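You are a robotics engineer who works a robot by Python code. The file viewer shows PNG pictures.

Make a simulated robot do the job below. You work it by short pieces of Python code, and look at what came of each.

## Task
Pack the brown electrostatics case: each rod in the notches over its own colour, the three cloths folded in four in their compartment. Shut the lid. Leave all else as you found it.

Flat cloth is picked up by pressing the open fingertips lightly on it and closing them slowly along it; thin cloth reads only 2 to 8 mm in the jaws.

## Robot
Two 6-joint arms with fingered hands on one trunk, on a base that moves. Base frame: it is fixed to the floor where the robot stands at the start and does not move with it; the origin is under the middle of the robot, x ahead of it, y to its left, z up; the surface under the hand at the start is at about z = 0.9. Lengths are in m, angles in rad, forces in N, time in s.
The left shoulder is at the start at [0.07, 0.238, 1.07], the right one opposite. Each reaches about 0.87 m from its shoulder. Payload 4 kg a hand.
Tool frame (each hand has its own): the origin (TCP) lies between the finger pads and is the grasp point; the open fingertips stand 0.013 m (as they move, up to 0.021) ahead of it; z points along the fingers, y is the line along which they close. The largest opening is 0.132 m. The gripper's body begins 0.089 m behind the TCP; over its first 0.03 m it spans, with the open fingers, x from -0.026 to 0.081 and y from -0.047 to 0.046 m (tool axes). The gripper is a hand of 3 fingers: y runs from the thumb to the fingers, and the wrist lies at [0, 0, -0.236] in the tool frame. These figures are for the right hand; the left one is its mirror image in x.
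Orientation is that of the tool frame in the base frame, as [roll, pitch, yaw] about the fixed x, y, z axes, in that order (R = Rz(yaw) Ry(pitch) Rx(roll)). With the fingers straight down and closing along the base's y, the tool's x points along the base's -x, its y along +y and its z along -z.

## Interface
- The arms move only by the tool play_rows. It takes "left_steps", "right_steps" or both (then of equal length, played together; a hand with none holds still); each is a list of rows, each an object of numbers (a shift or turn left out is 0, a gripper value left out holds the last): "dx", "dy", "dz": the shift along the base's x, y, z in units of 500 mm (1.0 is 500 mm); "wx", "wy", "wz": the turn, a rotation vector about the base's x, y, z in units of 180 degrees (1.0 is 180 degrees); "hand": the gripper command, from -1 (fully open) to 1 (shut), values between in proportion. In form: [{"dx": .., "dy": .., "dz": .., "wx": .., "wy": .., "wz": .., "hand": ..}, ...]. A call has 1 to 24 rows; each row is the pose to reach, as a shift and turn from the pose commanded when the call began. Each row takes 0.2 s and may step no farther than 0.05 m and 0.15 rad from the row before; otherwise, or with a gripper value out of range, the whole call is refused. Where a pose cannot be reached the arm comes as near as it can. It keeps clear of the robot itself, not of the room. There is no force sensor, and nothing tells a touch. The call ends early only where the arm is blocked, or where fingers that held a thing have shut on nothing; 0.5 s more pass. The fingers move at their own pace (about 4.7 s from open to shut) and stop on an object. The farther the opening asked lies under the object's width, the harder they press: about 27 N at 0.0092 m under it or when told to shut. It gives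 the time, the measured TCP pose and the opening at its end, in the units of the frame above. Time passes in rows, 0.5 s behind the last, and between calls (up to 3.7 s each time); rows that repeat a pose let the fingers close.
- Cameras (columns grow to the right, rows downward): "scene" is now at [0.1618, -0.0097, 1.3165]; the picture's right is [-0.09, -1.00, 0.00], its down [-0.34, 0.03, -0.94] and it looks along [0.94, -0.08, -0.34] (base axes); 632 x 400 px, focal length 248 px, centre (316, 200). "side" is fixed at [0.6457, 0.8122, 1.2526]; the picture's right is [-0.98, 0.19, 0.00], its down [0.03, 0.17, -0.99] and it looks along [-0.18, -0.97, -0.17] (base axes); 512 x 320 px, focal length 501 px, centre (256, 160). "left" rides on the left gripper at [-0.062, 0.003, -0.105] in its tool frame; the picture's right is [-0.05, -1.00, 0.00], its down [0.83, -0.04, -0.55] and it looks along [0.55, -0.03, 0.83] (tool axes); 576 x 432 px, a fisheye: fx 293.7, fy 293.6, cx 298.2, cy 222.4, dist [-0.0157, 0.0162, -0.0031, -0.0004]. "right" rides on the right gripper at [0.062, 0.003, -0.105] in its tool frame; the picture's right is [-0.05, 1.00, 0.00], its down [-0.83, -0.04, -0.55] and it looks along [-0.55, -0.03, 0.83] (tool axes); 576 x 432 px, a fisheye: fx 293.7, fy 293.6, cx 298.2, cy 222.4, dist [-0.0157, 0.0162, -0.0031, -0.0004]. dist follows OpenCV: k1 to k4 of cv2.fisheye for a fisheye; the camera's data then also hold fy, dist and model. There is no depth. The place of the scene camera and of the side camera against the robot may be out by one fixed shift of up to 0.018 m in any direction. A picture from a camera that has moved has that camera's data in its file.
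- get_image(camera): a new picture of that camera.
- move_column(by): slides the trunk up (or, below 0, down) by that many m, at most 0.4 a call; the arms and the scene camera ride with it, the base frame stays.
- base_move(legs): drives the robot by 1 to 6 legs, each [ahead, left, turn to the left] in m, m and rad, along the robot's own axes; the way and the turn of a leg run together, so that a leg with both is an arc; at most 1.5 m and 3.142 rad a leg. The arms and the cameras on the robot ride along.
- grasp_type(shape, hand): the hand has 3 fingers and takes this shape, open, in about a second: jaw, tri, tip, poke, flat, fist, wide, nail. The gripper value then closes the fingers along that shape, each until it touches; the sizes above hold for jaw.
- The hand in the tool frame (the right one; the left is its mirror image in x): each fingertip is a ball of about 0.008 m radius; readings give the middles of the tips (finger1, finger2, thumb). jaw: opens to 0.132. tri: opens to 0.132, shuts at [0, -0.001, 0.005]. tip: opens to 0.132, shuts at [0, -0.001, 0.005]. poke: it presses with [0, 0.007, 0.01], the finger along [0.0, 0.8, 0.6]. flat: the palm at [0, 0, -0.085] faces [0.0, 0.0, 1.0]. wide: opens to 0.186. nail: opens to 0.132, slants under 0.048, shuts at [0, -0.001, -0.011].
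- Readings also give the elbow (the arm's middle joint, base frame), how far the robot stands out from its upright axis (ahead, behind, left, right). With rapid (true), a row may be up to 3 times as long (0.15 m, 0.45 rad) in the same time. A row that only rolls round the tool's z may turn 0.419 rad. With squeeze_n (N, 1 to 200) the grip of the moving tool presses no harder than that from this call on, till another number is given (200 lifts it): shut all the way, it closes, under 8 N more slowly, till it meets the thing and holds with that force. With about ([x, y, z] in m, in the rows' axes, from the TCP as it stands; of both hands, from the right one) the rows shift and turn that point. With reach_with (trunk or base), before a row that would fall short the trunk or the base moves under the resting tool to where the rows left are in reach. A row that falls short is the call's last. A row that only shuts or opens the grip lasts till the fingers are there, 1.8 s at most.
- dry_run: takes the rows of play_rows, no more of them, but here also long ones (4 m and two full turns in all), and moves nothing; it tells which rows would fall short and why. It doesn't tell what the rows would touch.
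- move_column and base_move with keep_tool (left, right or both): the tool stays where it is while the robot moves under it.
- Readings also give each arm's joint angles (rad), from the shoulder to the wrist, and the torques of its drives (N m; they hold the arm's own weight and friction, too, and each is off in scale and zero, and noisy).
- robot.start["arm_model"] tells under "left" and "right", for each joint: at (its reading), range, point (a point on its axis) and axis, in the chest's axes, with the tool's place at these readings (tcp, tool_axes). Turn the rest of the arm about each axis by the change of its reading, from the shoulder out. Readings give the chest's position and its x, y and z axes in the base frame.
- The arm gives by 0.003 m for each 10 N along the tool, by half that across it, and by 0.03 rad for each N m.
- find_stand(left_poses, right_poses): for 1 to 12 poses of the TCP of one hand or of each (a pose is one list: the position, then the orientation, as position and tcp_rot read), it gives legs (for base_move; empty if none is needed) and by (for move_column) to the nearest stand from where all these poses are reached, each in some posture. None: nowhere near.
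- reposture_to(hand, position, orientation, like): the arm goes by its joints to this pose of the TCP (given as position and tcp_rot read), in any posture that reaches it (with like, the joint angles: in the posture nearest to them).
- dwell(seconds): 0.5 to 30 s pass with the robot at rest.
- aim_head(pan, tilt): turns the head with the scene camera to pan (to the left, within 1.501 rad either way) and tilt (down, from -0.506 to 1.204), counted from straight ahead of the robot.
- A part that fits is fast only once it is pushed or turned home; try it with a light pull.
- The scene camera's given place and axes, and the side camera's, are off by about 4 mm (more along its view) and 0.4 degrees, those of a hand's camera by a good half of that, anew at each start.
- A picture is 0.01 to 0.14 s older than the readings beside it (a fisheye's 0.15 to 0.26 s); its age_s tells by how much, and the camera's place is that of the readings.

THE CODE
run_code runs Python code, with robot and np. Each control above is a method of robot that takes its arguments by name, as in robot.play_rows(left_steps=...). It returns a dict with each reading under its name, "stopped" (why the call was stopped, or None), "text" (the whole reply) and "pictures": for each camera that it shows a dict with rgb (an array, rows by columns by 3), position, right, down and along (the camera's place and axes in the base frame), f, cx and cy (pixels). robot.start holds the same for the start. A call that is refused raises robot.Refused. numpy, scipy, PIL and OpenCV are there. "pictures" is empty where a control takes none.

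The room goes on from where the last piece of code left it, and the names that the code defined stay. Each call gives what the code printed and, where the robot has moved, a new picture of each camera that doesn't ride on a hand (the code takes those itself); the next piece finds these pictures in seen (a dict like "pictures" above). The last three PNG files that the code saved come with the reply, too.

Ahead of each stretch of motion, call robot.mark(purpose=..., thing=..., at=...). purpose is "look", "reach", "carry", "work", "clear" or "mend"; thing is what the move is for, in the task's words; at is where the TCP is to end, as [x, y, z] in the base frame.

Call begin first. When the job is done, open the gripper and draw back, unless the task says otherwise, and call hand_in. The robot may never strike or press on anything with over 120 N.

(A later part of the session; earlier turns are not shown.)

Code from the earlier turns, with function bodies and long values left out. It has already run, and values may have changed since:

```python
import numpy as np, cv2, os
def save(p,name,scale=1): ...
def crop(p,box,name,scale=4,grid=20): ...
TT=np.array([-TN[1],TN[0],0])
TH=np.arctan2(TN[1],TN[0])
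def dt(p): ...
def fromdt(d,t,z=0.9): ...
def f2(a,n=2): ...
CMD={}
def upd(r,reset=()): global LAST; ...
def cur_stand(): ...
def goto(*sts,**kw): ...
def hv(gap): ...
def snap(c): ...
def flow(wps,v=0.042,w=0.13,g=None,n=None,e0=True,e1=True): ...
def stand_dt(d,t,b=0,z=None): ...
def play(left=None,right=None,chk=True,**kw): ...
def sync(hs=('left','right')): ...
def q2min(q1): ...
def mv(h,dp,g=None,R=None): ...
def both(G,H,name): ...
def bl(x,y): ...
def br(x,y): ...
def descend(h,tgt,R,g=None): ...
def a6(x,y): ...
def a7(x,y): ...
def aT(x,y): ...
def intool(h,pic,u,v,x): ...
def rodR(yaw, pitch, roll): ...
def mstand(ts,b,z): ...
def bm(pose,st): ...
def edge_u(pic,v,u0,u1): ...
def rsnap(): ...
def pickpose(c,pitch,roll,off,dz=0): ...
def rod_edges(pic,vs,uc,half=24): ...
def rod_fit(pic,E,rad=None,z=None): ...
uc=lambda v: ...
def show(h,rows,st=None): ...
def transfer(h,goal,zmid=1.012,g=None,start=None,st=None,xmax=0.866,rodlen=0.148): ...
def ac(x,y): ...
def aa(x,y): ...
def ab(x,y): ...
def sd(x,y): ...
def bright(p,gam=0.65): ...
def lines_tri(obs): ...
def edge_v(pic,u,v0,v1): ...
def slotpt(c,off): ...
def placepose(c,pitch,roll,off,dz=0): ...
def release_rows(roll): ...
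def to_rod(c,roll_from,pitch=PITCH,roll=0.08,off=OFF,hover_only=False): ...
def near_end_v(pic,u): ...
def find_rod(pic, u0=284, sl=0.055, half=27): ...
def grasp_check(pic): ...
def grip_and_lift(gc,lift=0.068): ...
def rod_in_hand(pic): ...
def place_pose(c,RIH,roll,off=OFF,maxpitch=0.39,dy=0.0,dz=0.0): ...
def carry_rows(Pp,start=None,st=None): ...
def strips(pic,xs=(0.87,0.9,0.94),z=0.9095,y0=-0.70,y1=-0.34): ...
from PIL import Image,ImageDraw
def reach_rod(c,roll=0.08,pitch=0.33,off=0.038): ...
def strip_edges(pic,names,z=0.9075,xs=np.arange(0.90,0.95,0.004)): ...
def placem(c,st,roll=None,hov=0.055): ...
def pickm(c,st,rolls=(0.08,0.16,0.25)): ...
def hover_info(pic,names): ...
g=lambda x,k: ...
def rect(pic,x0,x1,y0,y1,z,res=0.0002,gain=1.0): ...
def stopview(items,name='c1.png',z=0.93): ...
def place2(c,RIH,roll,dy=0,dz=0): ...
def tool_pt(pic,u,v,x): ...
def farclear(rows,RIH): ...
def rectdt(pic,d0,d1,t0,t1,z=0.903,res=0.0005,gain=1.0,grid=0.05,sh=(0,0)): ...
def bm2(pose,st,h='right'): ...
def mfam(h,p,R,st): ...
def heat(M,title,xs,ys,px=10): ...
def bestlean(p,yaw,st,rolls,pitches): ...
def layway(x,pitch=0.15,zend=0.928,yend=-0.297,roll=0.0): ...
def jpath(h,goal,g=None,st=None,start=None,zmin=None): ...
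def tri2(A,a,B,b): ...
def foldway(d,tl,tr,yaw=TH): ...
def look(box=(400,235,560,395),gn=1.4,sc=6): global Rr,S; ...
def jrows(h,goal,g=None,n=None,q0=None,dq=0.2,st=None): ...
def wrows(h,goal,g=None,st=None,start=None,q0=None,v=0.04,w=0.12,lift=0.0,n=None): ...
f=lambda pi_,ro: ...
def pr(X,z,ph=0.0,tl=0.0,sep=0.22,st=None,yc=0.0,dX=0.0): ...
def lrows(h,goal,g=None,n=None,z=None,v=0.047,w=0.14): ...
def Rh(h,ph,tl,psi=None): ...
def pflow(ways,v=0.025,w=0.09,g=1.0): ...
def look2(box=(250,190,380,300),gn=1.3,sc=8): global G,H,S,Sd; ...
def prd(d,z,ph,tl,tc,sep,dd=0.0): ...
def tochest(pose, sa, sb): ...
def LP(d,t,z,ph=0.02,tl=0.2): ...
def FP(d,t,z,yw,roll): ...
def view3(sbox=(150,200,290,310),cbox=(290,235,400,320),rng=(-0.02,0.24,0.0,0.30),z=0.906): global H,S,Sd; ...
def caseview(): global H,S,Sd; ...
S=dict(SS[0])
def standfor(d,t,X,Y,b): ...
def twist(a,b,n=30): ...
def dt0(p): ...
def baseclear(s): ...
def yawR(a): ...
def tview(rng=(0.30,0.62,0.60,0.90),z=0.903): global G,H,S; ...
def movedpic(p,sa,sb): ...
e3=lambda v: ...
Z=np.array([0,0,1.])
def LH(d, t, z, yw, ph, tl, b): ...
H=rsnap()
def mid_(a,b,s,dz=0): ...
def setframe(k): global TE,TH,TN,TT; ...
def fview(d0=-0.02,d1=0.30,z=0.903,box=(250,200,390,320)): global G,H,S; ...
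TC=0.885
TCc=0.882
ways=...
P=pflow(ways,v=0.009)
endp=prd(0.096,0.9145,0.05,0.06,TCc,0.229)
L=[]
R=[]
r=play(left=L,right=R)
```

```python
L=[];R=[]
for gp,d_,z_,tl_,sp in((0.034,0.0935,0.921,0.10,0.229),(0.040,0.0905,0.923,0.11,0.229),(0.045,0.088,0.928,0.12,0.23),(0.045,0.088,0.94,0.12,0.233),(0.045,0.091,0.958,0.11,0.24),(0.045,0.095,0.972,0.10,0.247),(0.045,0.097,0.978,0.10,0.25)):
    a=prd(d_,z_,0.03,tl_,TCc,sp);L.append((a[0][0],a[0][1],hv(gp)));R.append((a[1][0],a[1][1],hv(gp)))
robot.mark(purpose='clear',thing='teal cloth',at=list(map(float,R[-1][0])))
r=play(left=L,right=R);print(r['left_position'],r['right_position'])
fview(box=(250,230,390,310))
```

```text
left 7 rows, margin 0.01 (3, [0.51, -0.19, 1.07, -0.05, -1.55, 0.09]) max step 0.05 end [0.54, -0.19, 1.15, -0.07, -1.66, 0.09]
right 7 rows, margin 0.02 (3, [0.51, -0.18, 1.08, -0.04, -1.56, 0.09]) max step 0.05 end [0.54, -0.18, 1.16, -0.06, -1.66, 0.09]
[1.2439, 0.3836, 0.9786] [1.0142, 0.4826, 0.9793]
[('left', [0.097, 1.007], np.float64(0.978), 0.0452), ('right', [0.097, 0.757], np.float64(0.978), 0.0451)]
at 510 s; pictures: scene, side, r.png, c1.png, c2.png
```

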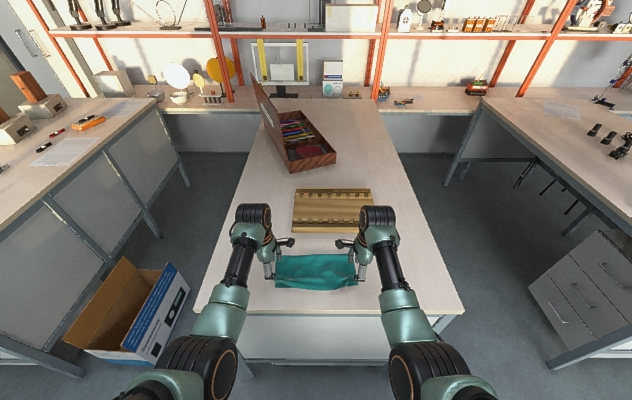

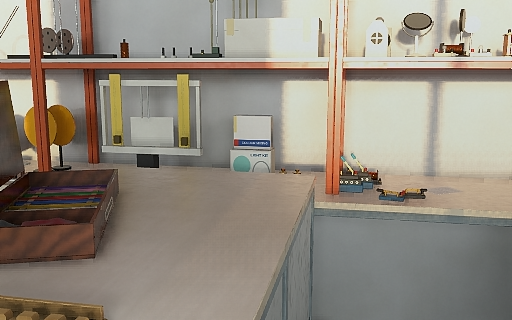

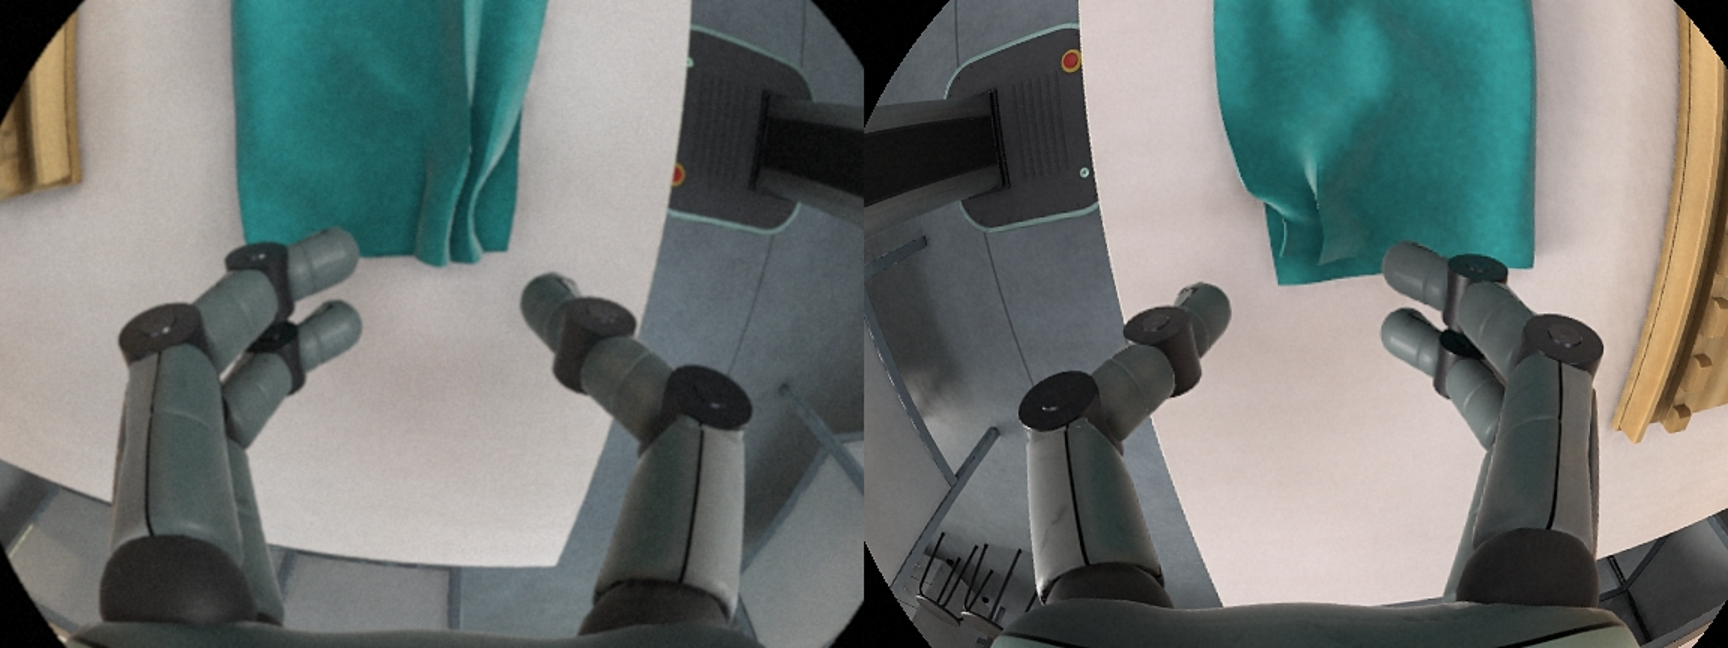

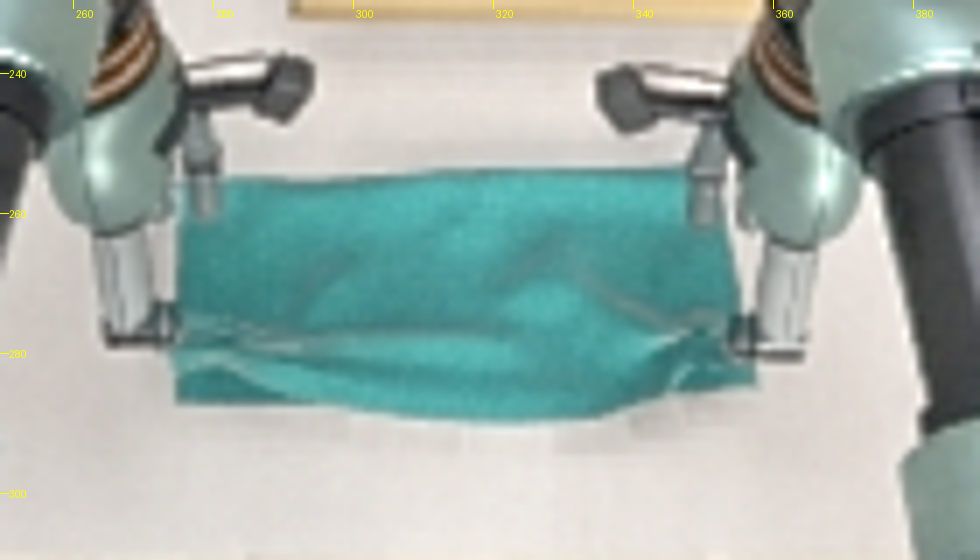

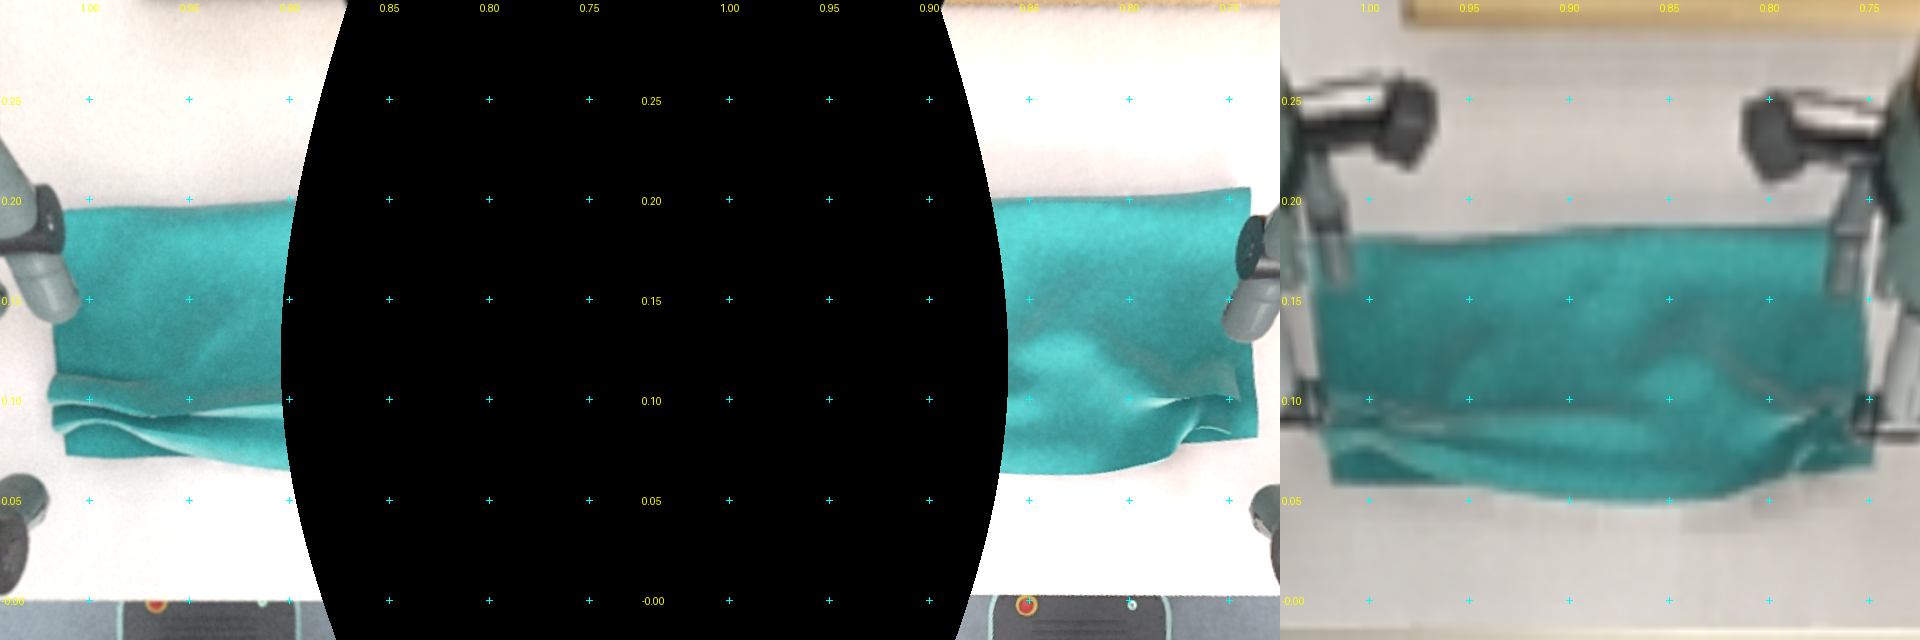

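```python
st=cur_stand();stR=stand_dt(-0.485,0.692,1.05)
Rp=rodR(TH+0.03,0,0.045)[0]
above=(fromdt(0.131,0.994,0.985),Rp)
goalR=tochest(above,stR,st);print(bm2(above,stR),dt(goalR[0]))
R=flow([CMD['right'],goalR],g=hv(0.04),n=16)
L=flow([CMD['left'],(CMD['left'][0]+0.03*TT+0.02*Z,CMD['left'][1])],n=5,g=hv(0.045))
robot.mark(purpose='reach',thing='teal cloth (second fold)',at=list(map(float,fromdt(0.131,0.994,0.9105))))
r=play(left=L,right=R,rapid=True)
r=goto(stR);print(r['stopped'],dt(np.array(cur_stand()[:2])),cur_stand()[2]-TH)
sync()
r=robot.aim_head(pan=-0.75,tilt=0.7);upd(r);sync()
def view2(rng=(0.02,0.26,0.70,1.06),z=0.904,cbox=(270,215,400,320)):
    global H,S
    H=rsnap();S=snap('scene');save(H,'r.png',2)
    S_=dict(S);S_['rgb']=g(S['rgb'].astype(float),1.25);crop(S_,cbox,'c2.png',8,20)
    I1=rectdt(H,*rng,z=z,gain=1.4);I3=rectdt(S,*rng,z=z,gain=1.2)
    W=Image.new('RGB',(I1.width*2,I1.height));W.paste(I1,(0,0));W.paste(I3,(I1.width,0));W.save('c1.png')
    print(f2(dt(CMD['right'][0]),3),round(CMD['right'][0][2],3),LAST['right_finger_gap'])
view2()
```

```text
0.2966859134187625 [0.0864 0.5013]
left 16 rows, margin 0.03 (0, [0.54, -0.19, 1.16, -0.06, -1.67, 0.09]) max step 0.02 end [0.54, -0.14, 1.23, -0.02, -1.74, 0.07]
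right 16 rows, margin 0.05 (0, [0.53, -0.17, 1.17, -0.05, -1.67, 0.17]) max step 0.16 end [0.59, 0.29, 1.07, 0.21, -1.71, 2.45]
None [-0.4882  0.6947] 1.036697111791085
left sync shift [0.0012, 0.0012, 0.0] 0.0016
right sync shift [-0.0002, -0.0004, -0.0003] 0.0012
left sync shift [-0.0003, 0.0003, 0.0] 0.0004
right sync shift [-0.0004, 0.0003, 0.0001] 0.0004
[0.129, 0.985] 0.986 0.0384
at 519 s; pictures: scene, side, r.png, c2.png, c1.png
```

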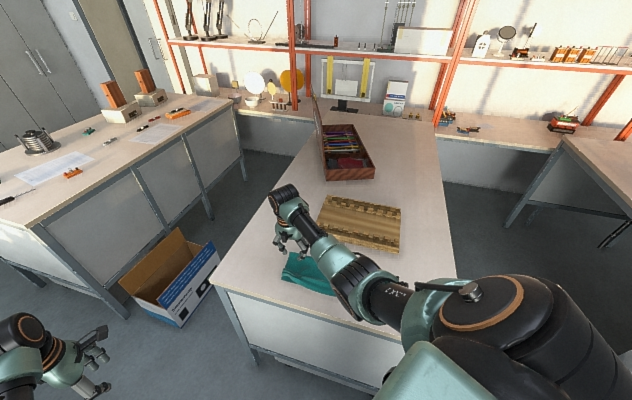

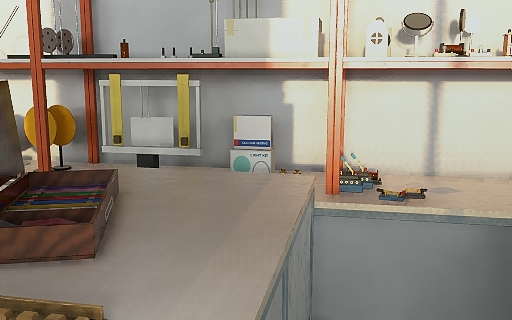

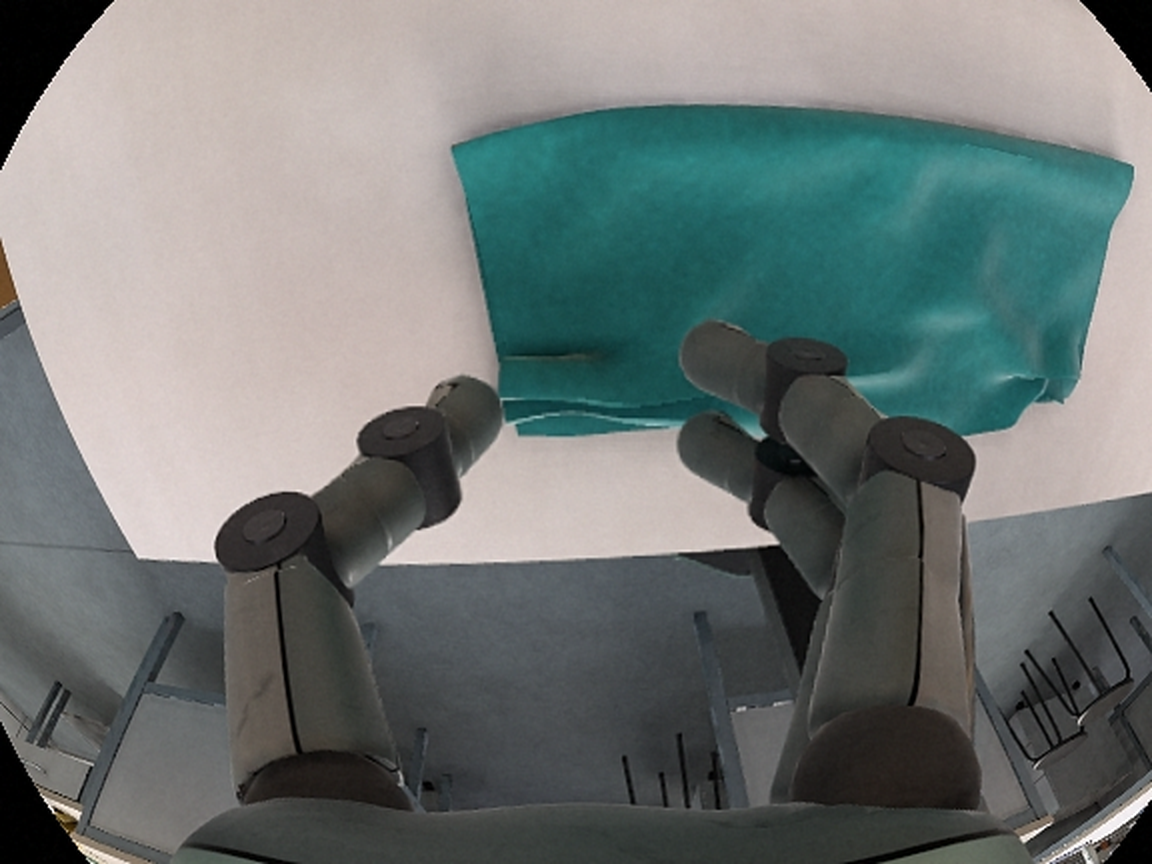

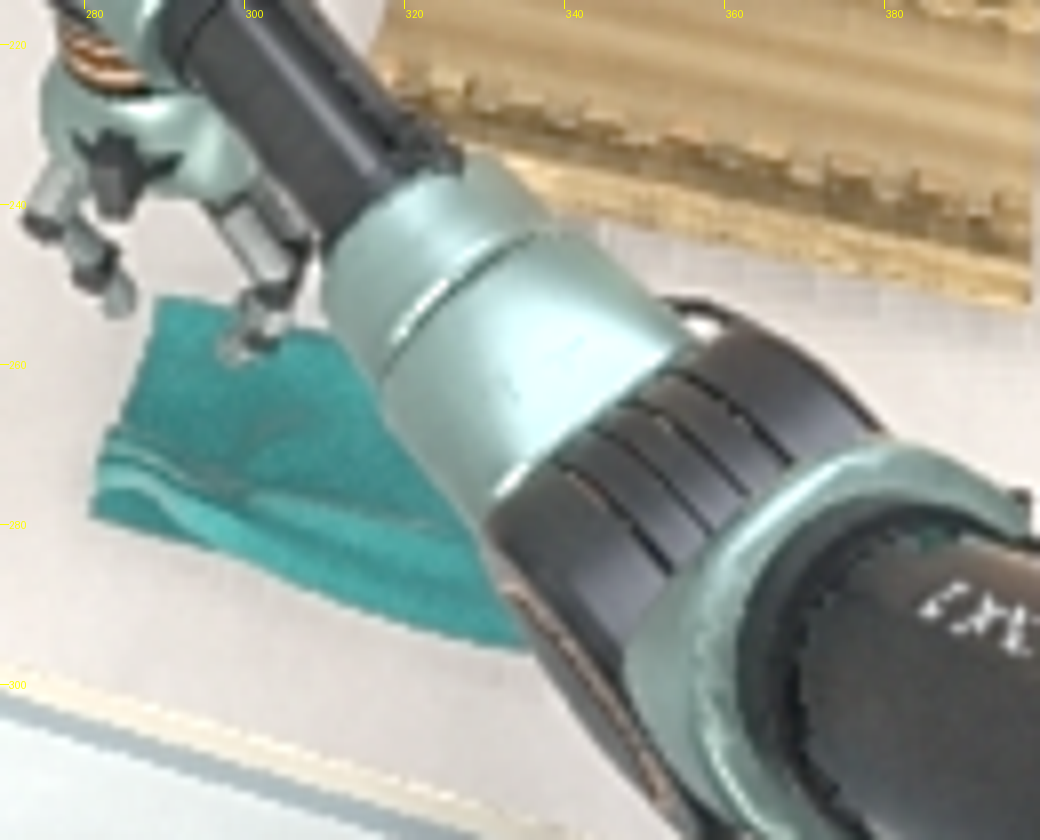

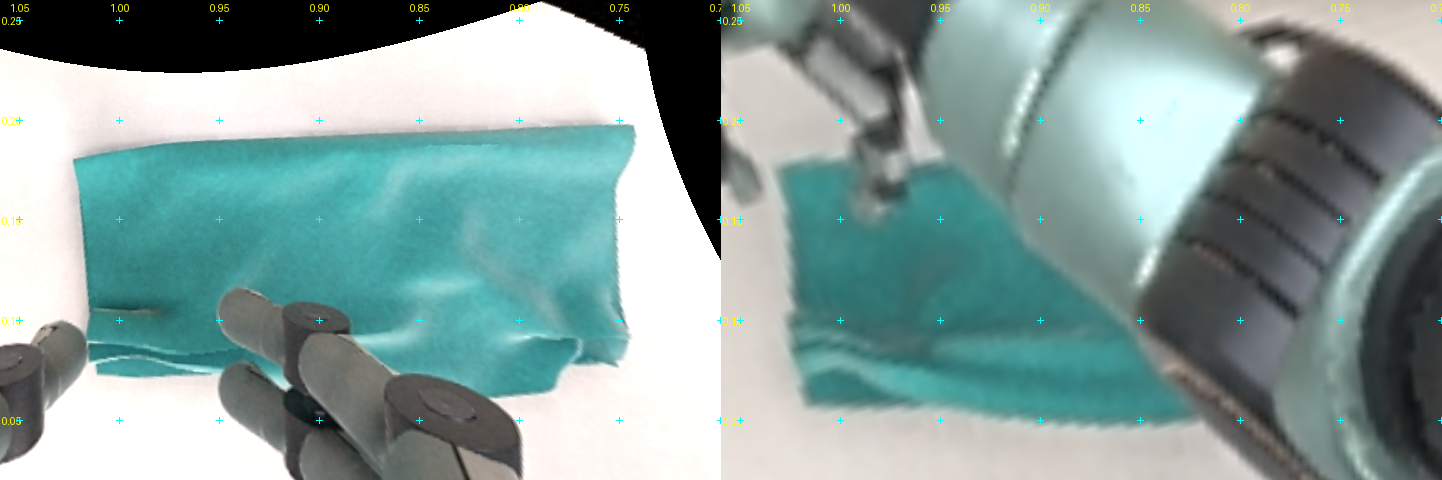

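```python
yw=TH+0.08;Rp=rodR(yw,0,0.045)[0];tg=fromdt(0.128,0.996,0.9105)
yv=Rp[:,1].copy();yv[2]=0;yv/=np.linalg.norm(yv)
rows=descend('right',tg,Rp,g=hv(0.04))
r=play(right=rows,squeeze_n=15);print(r['right_position'],r['right_finger_gap'],r['right_fingertips'])
H=rsnap();save(H,'r.png',2)
```

```text
right 6 rows, margin 0.33 (0, [0.58, 0.28, 1.05, 0.2, -1.68, 2.43]) max step 0.14 end [0.65, 0.24, 0.75, 0.16, -1.44, 2.36]
[1.2235, 0.3611, 0.9146] 0.0401 [[0.0118, 0.0284, 0.0052], [-0.0118, 0.027, 0.0042], [0.0002, -0.0283, 0.0028]]
at 520 s; pictures: scene, side, r.png
```

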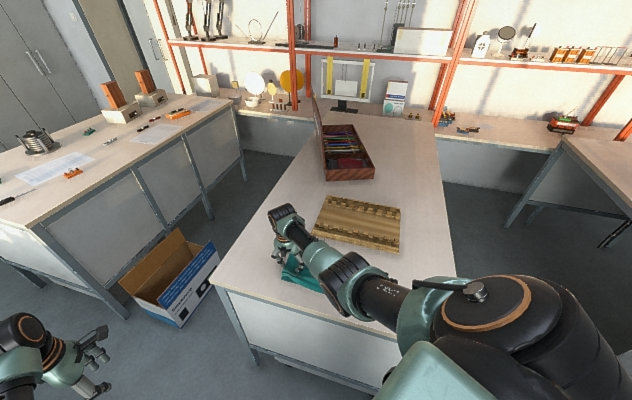

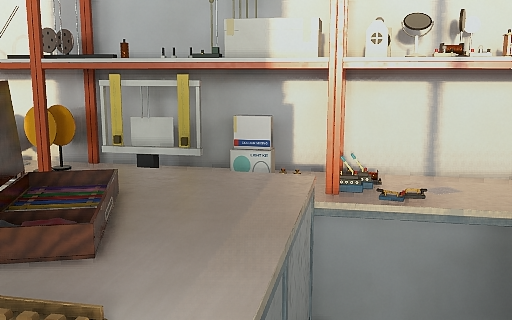

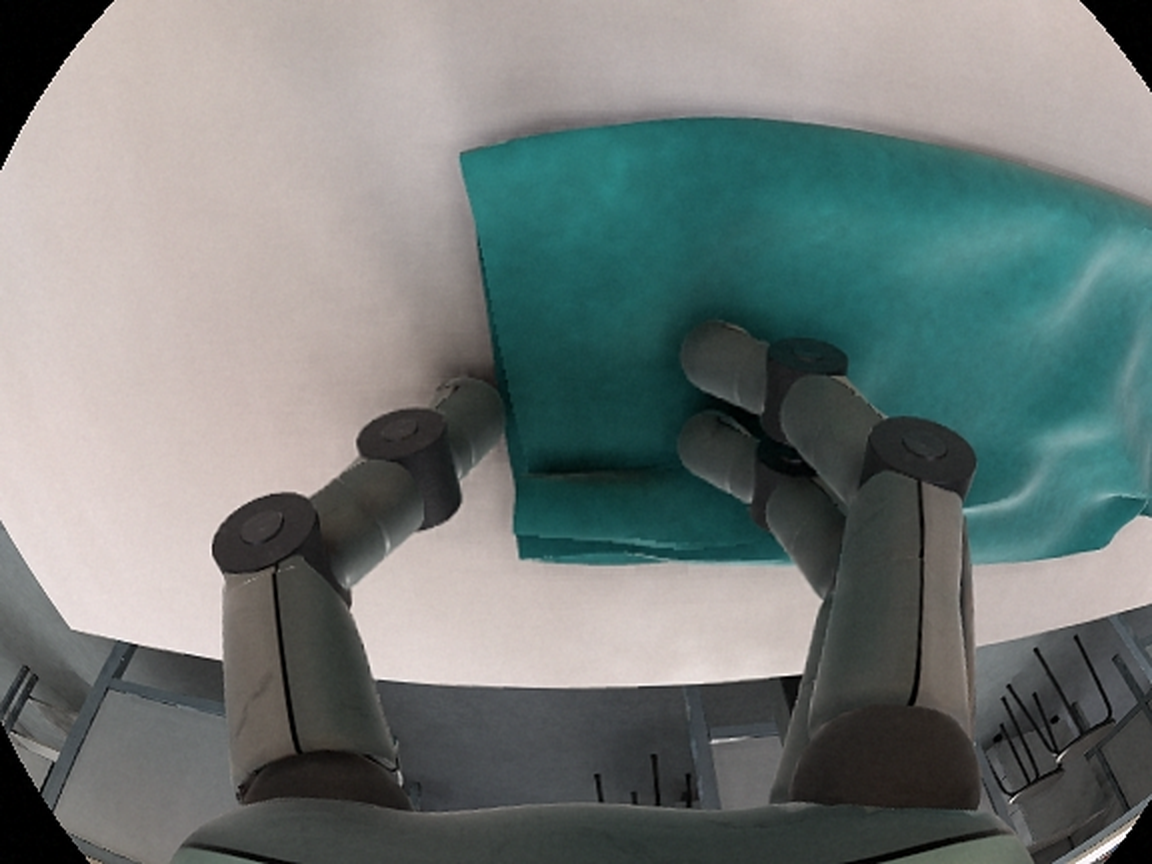

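```python
robot.mark(purpose='work',thing='teal cloth (second fold)',at=list(map(float,tg+0.02*yv+[0,0,0.055])))
rows=[(tg+yv*(0.04-gp)/2,Rp,hv(gp)) for gp in np.arange(0.035,0.009,-0.005)]+[(tg+yv*0.018,Rp,1.0),(tg+yv*0.018,Rp,1.0)]
p1=tg+yv*0.018
rows+=[(p1+[0,0,dz]+yv*k,Rp,1.0) for dz,k in((0.008,0),(0.022,0.001),(0.04,0.004),(0.055,0.01))]
r=play(right=rows,squeeze_n=15);print(r['right_position'],r['right_finger_gap'],r['right_fingertips'])
view2()
```

```text
right 12 rows, margin 0.33 (11, [0.53, 0.31, 1.1, 0.24, -1.68, 2.38]) max step 0.08 end [0.53, 0.31, 1.1, 0.24, -1.68, 2.38]
[1.1961, 0.3697, 0.9659] 0.006 [[0.012, 0.008, 0.0036], [-0.0116, 0.0091, 0.0036], [-0.0002, -0.0068, 0.001]]
[0.13, 0.968] 0.966 0.006
at 524 s; pictures: scene, side, r.png, c2.png, c1.png
```

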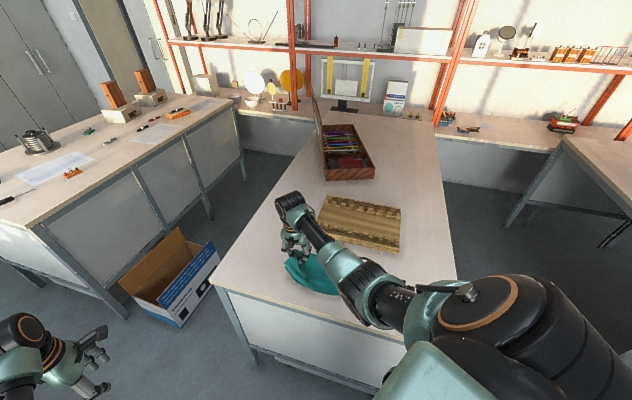

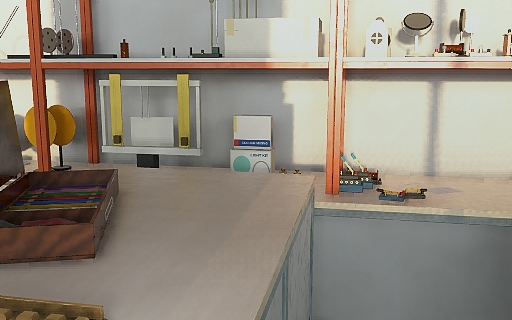

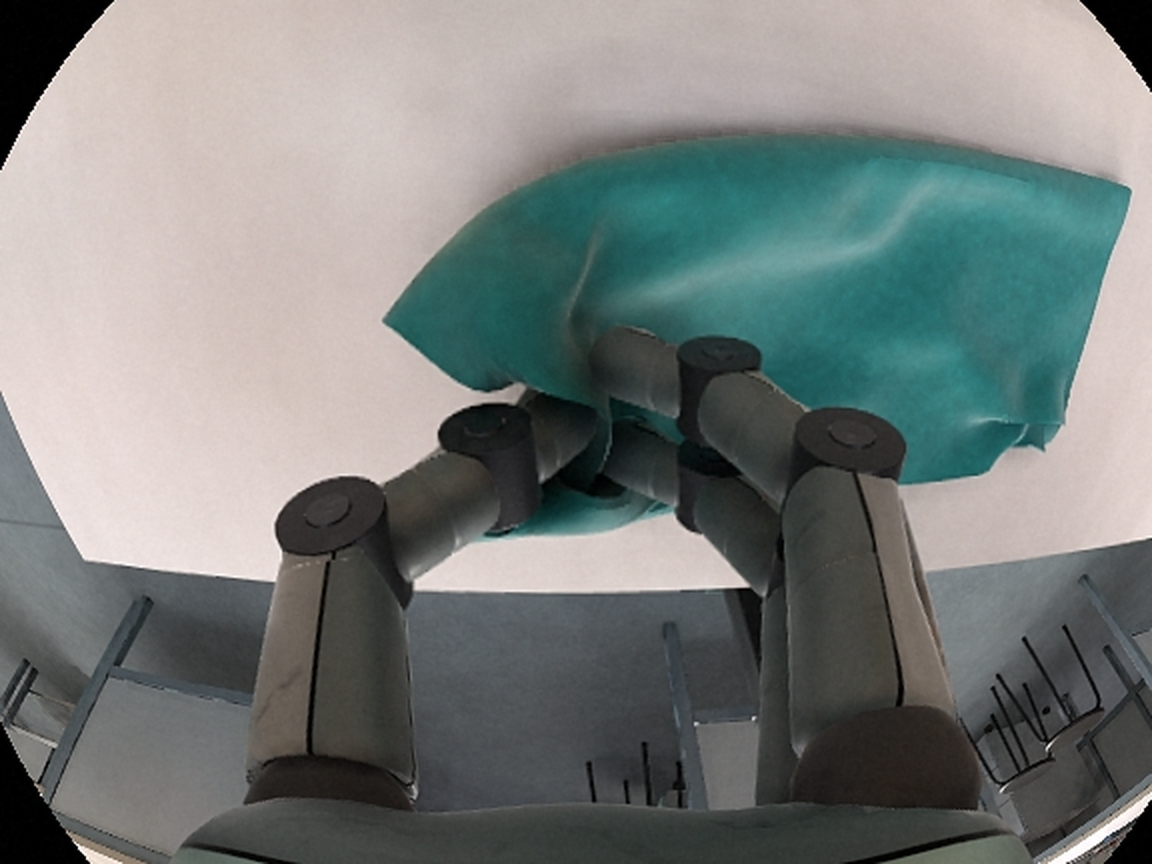

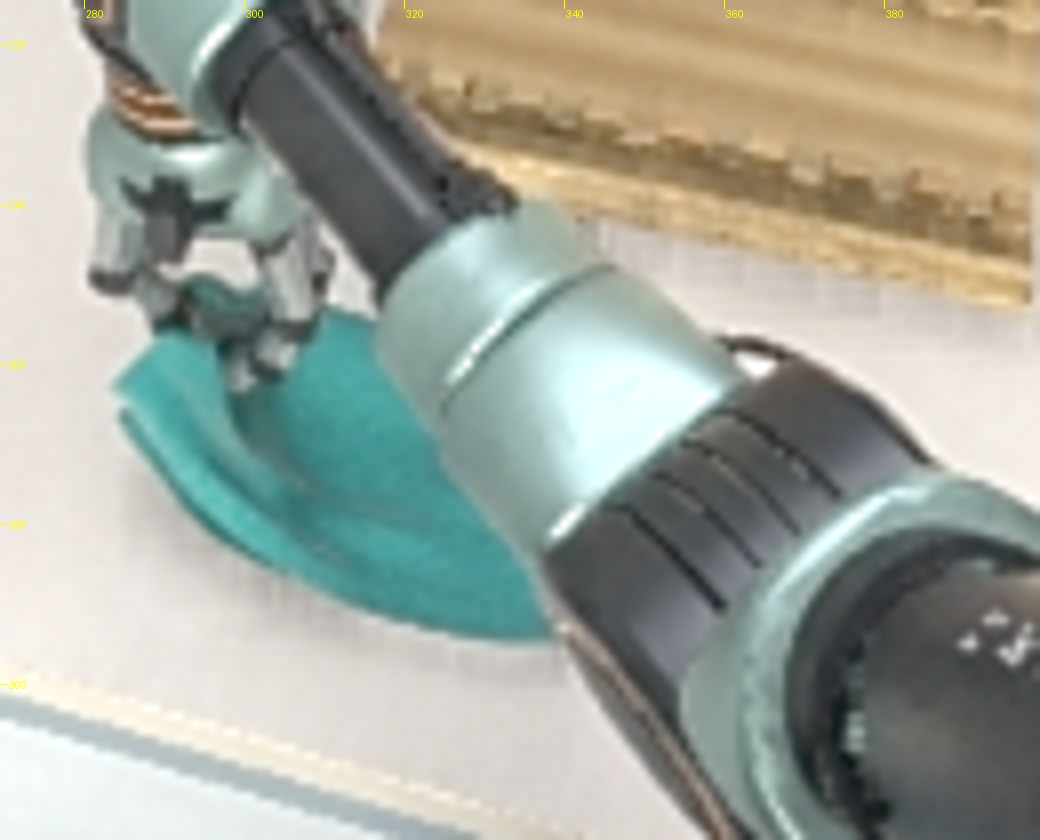

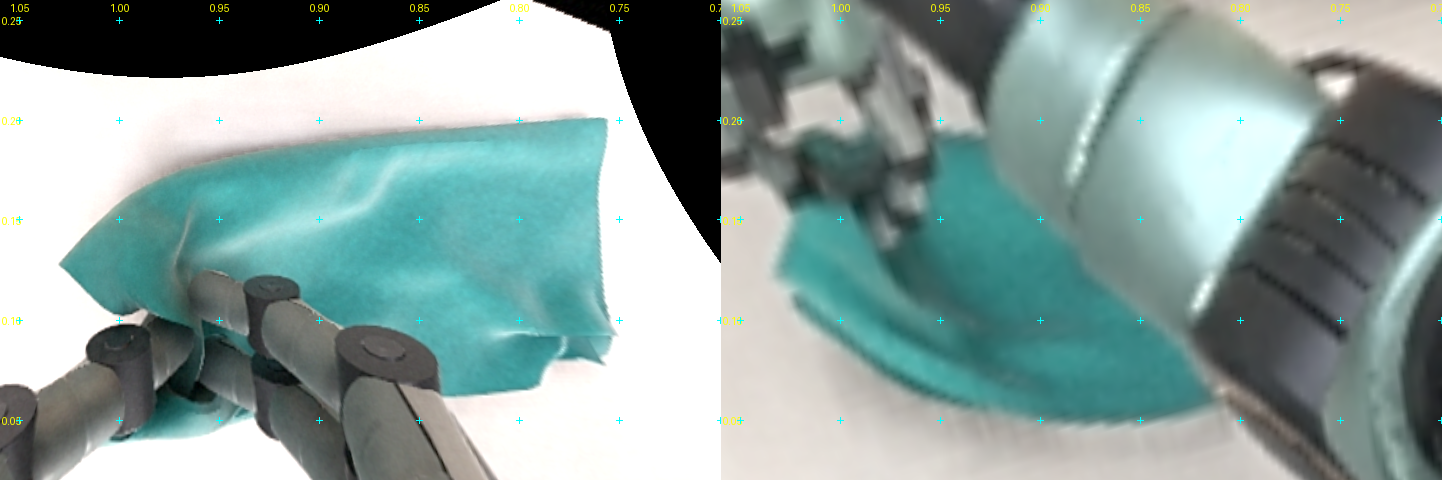

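```python
mid=0.884;re=0.750
W=[CMD['right'],FP(0.132,mid+0.047,0.994,0.07,-0.03),FP(0.134,mid+0.007,1.006,0.06,-0.15),FP(0.136,mid-0.033,0.999,0.05,-0.3),FP(0.138,mid-0.063,0.98,0.04,-0.45),FP(0.139,re+0.047,0.957,0.03,-0.55),FP(0.14,re+0.036,0.945,0.03,-0.58)]
rows=flow(W,v=0.022,w=0.09,g=1.0)
robot.mark(purpose='work',thing='teal cloth (second fold)',at=list(map(float,fromdt(0.14,re+0.022,0.931))))
r=play(right=rows);print(r['right_position'],r['right_finger_gap'])
view2(rng=(0.02,0.26,0.66,0.96),z=0.906,cbox=(290,235,400,320))
```

```text
right 12 rows, margin 0.27 (2, [0.36, 0.46, 1.38, 0.45, -1.74, 2.45]) max step 0.22 end [-0.5, 1.09, 1.52, 1.68, -0.64, 2.13]
[1.0234, 0.4291, 0.9451] 0.0048
[0.14, 0.786] 0.945 0.0048
at 527 s; pictures: scene, side, r.png, c2.png, c1.png
```

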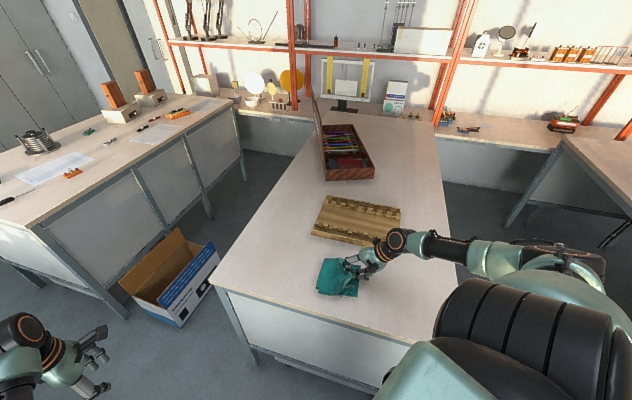

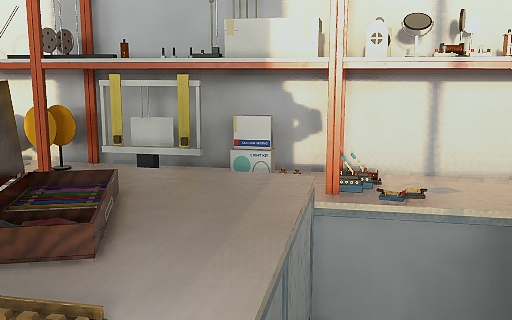

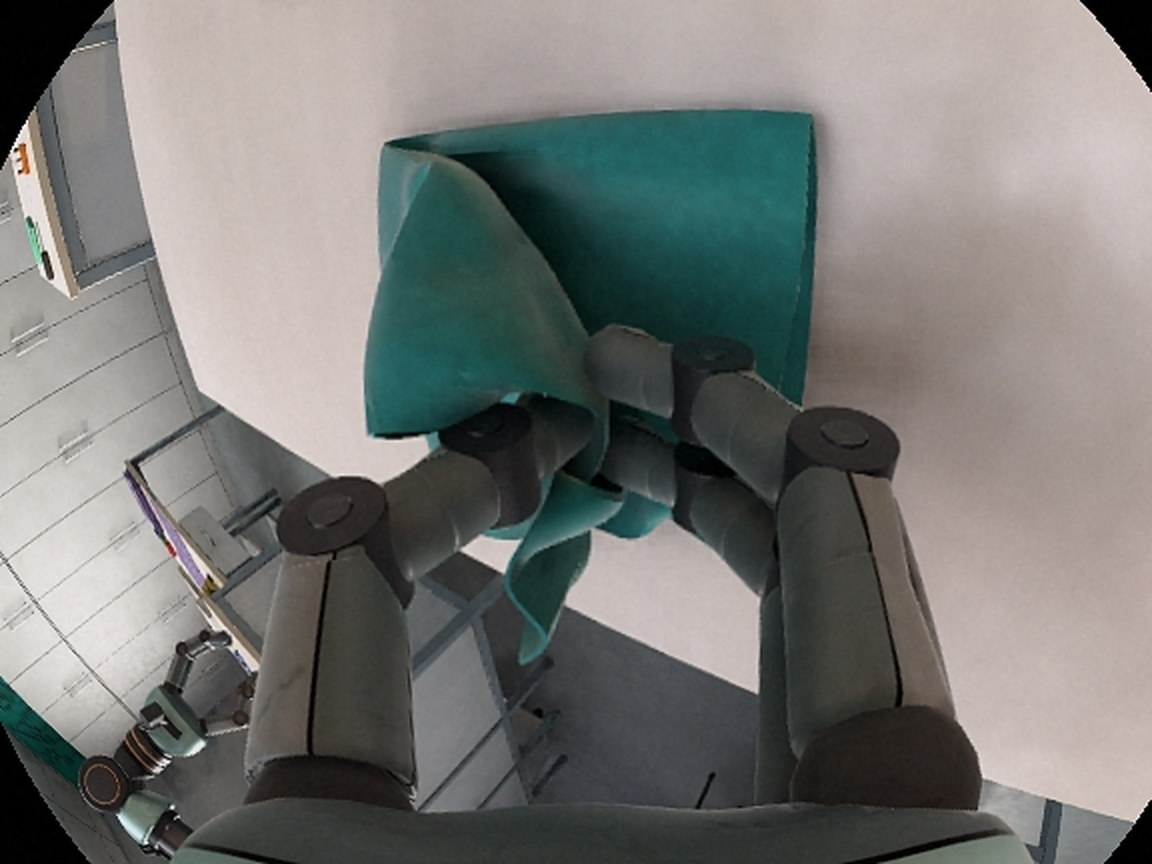

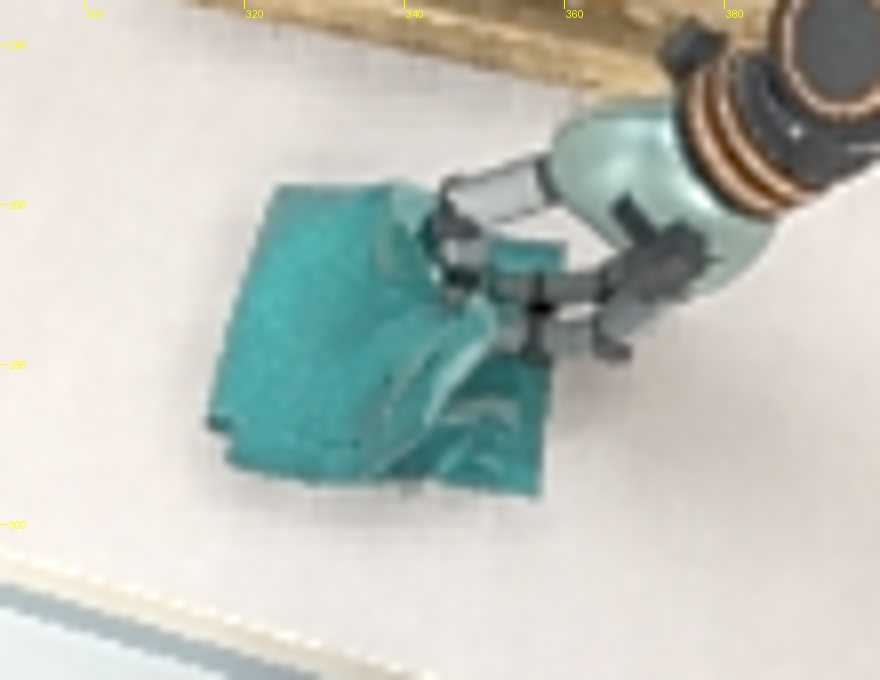

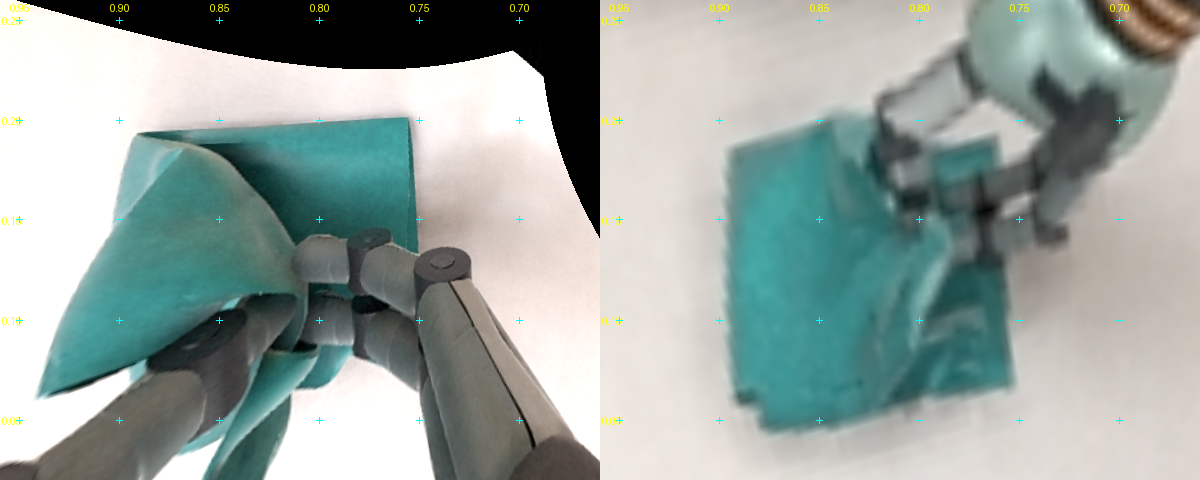

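```python
re=0.752
W=[CMD['right'],FP(0.14,re+0.021,0.931,0.03,-0.6)]
r=play(right=flow(W,v=0.010,w=0.09,g=1.0))
p0,R0=CMD['right']
W=[CMD['right'],FP(0.142,re+0.0,0.931,0.03,-0.58),FP(0.146,re-0.016,0.932,0.03,-0.54),FP(0.156,re-0.022,0.94,0.03,-0.48)]
rows=[(p0,R0,hv(0.024))]+flow(W,v=0.014,w=0.07,g=hv(0.024))
robot.mark(purpose='clear',thing='teal cloth',at=list(map(float,W[-1][0])))
r=play(right=rows);print(r['right_position'],r['right_finger_gap'])
view2(rng=(0.02,0.26,0.66,0.96),z=0.906,cbox=(290,235,400,320))
```

```text
right 4 rows, margin 0.49 (0, [-0.49, 1.08, 1.51, 1.69, -0.64, 2.12]) max step 0.04 end [-0.5, 1.05, 1.46, 1.75, -0.63, 2.02]
right 6 rows, margin 0.35 (5, [-0.63, 1.22, 1.48, 1.83, -0.6, 2.06]) max step 0.06 end [-0.63, 1.22, 1.48, 1.83, -0.6, 2.06]
[0.9659, 0.4353, 0.9401] 0.0243
[0.156, 0.73] 0.94 0.0243
at 531 s; pictures: scene, side, r.png, c2.png, c1.png
```

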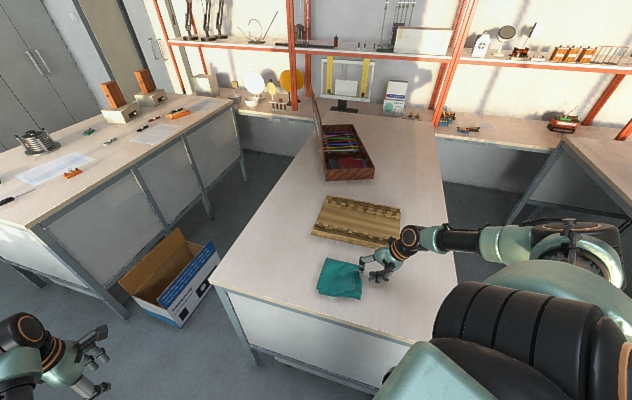

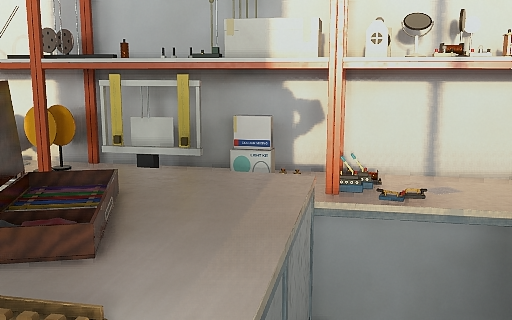

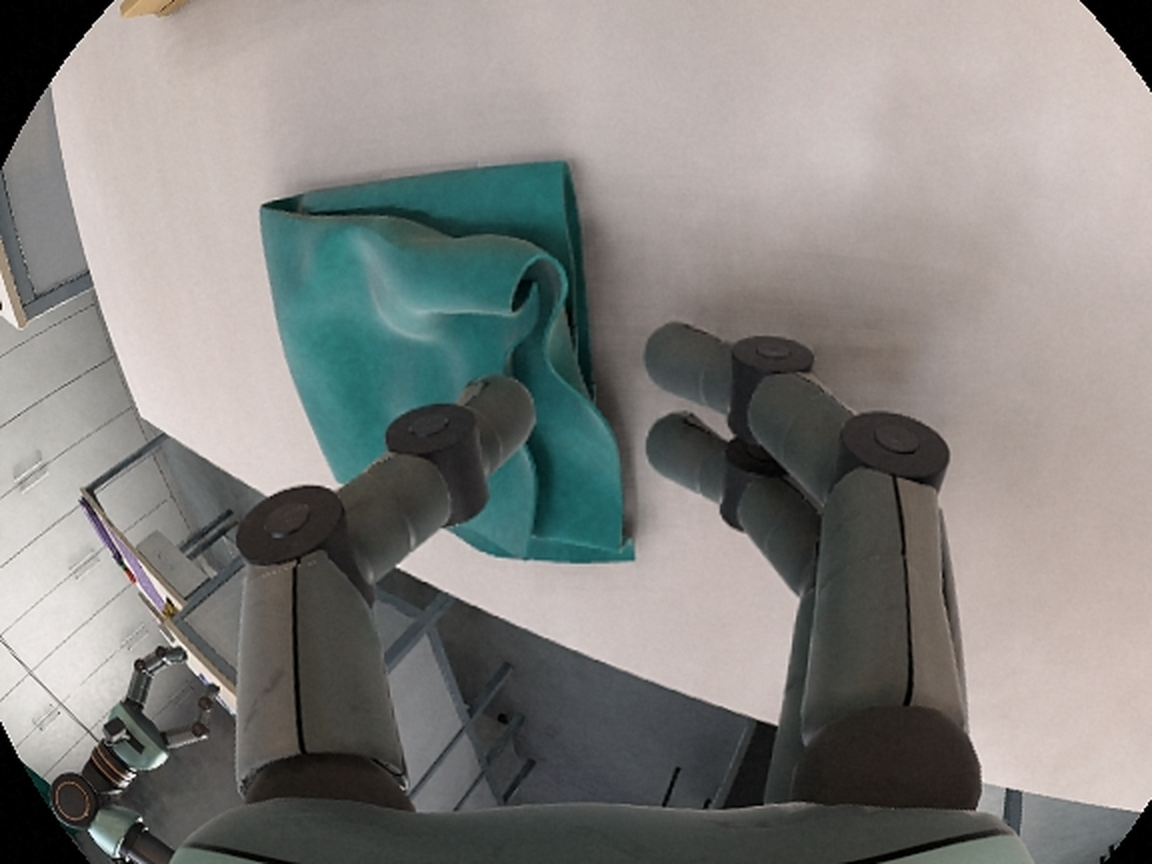

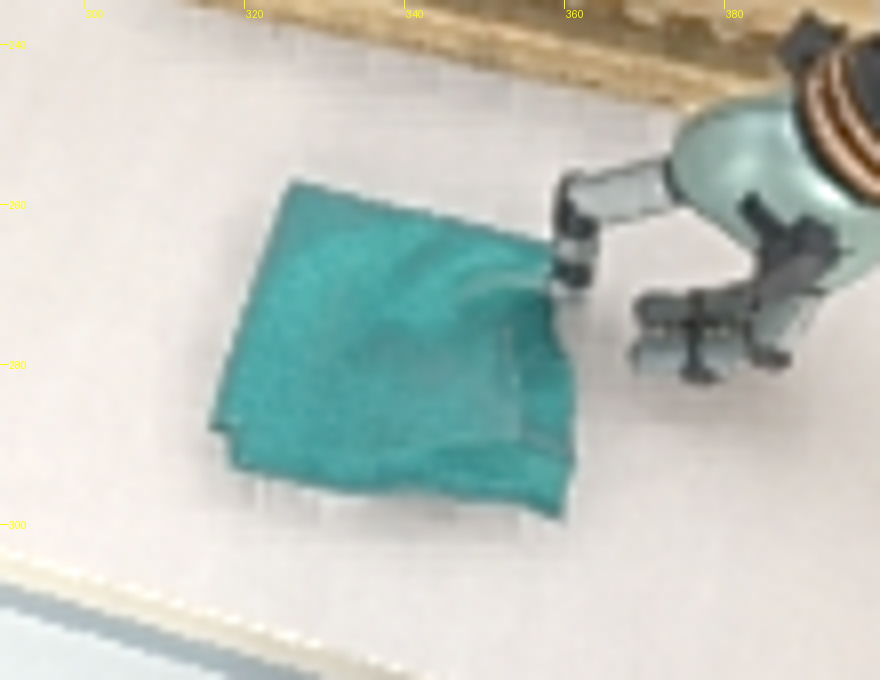

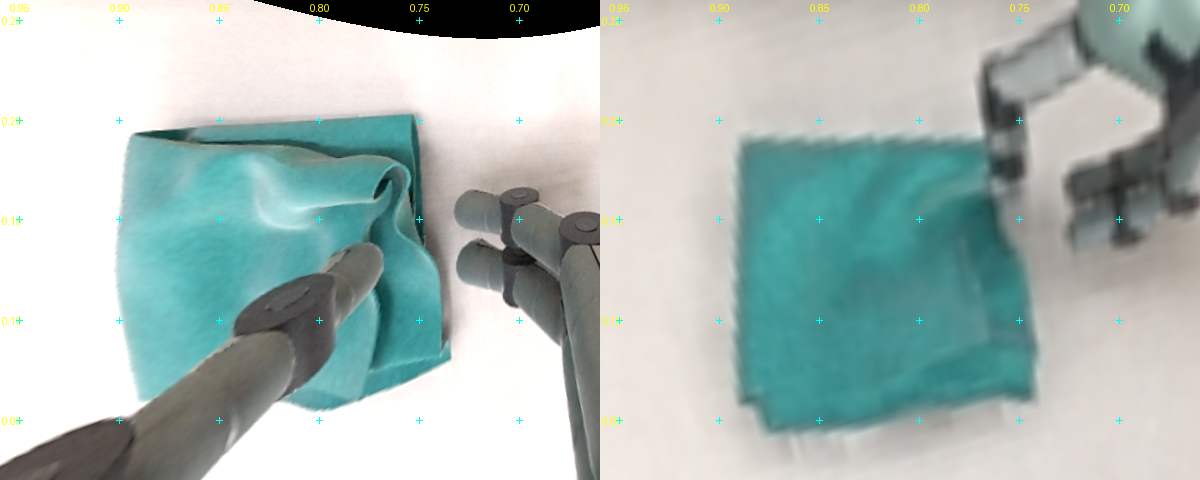

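```python
W=[CMD['right'],FP(0.158,0.752,0.959,0.03,-0.48),FP(0.148,0.805,0.97,0.02,-0.28),FP(0.134,0.858,0.966,0.01,-0.03),FP(0.13,0.876,0.955,0.0,0.07)]
rows=flow(W,v=0.026,w=0.1,g=hv(0.026))
robot.mark(purpose='reach',thing='teal cloth (folded)',at=list(map(float,fromdt(0.13,0.877,0.9128))))
r=play(right=rows)
view2(rng=(0.02,0.26,0.66,0.96),z=0.906,cbox=(290,235,400,320))
```

```text
right 9 rows, margin 0.29 (8, [0.27, 0.48, 1.37, 0.43, -1.71, 2.51]) max step 0.27 end [0.27, 0.48, 1.37, 0.43, -1.71, 2.51]
[0.13, 0.876] 0.955 0.026
at 533 s; pictures: scene, side, r.png, c2.png, c1.png
```

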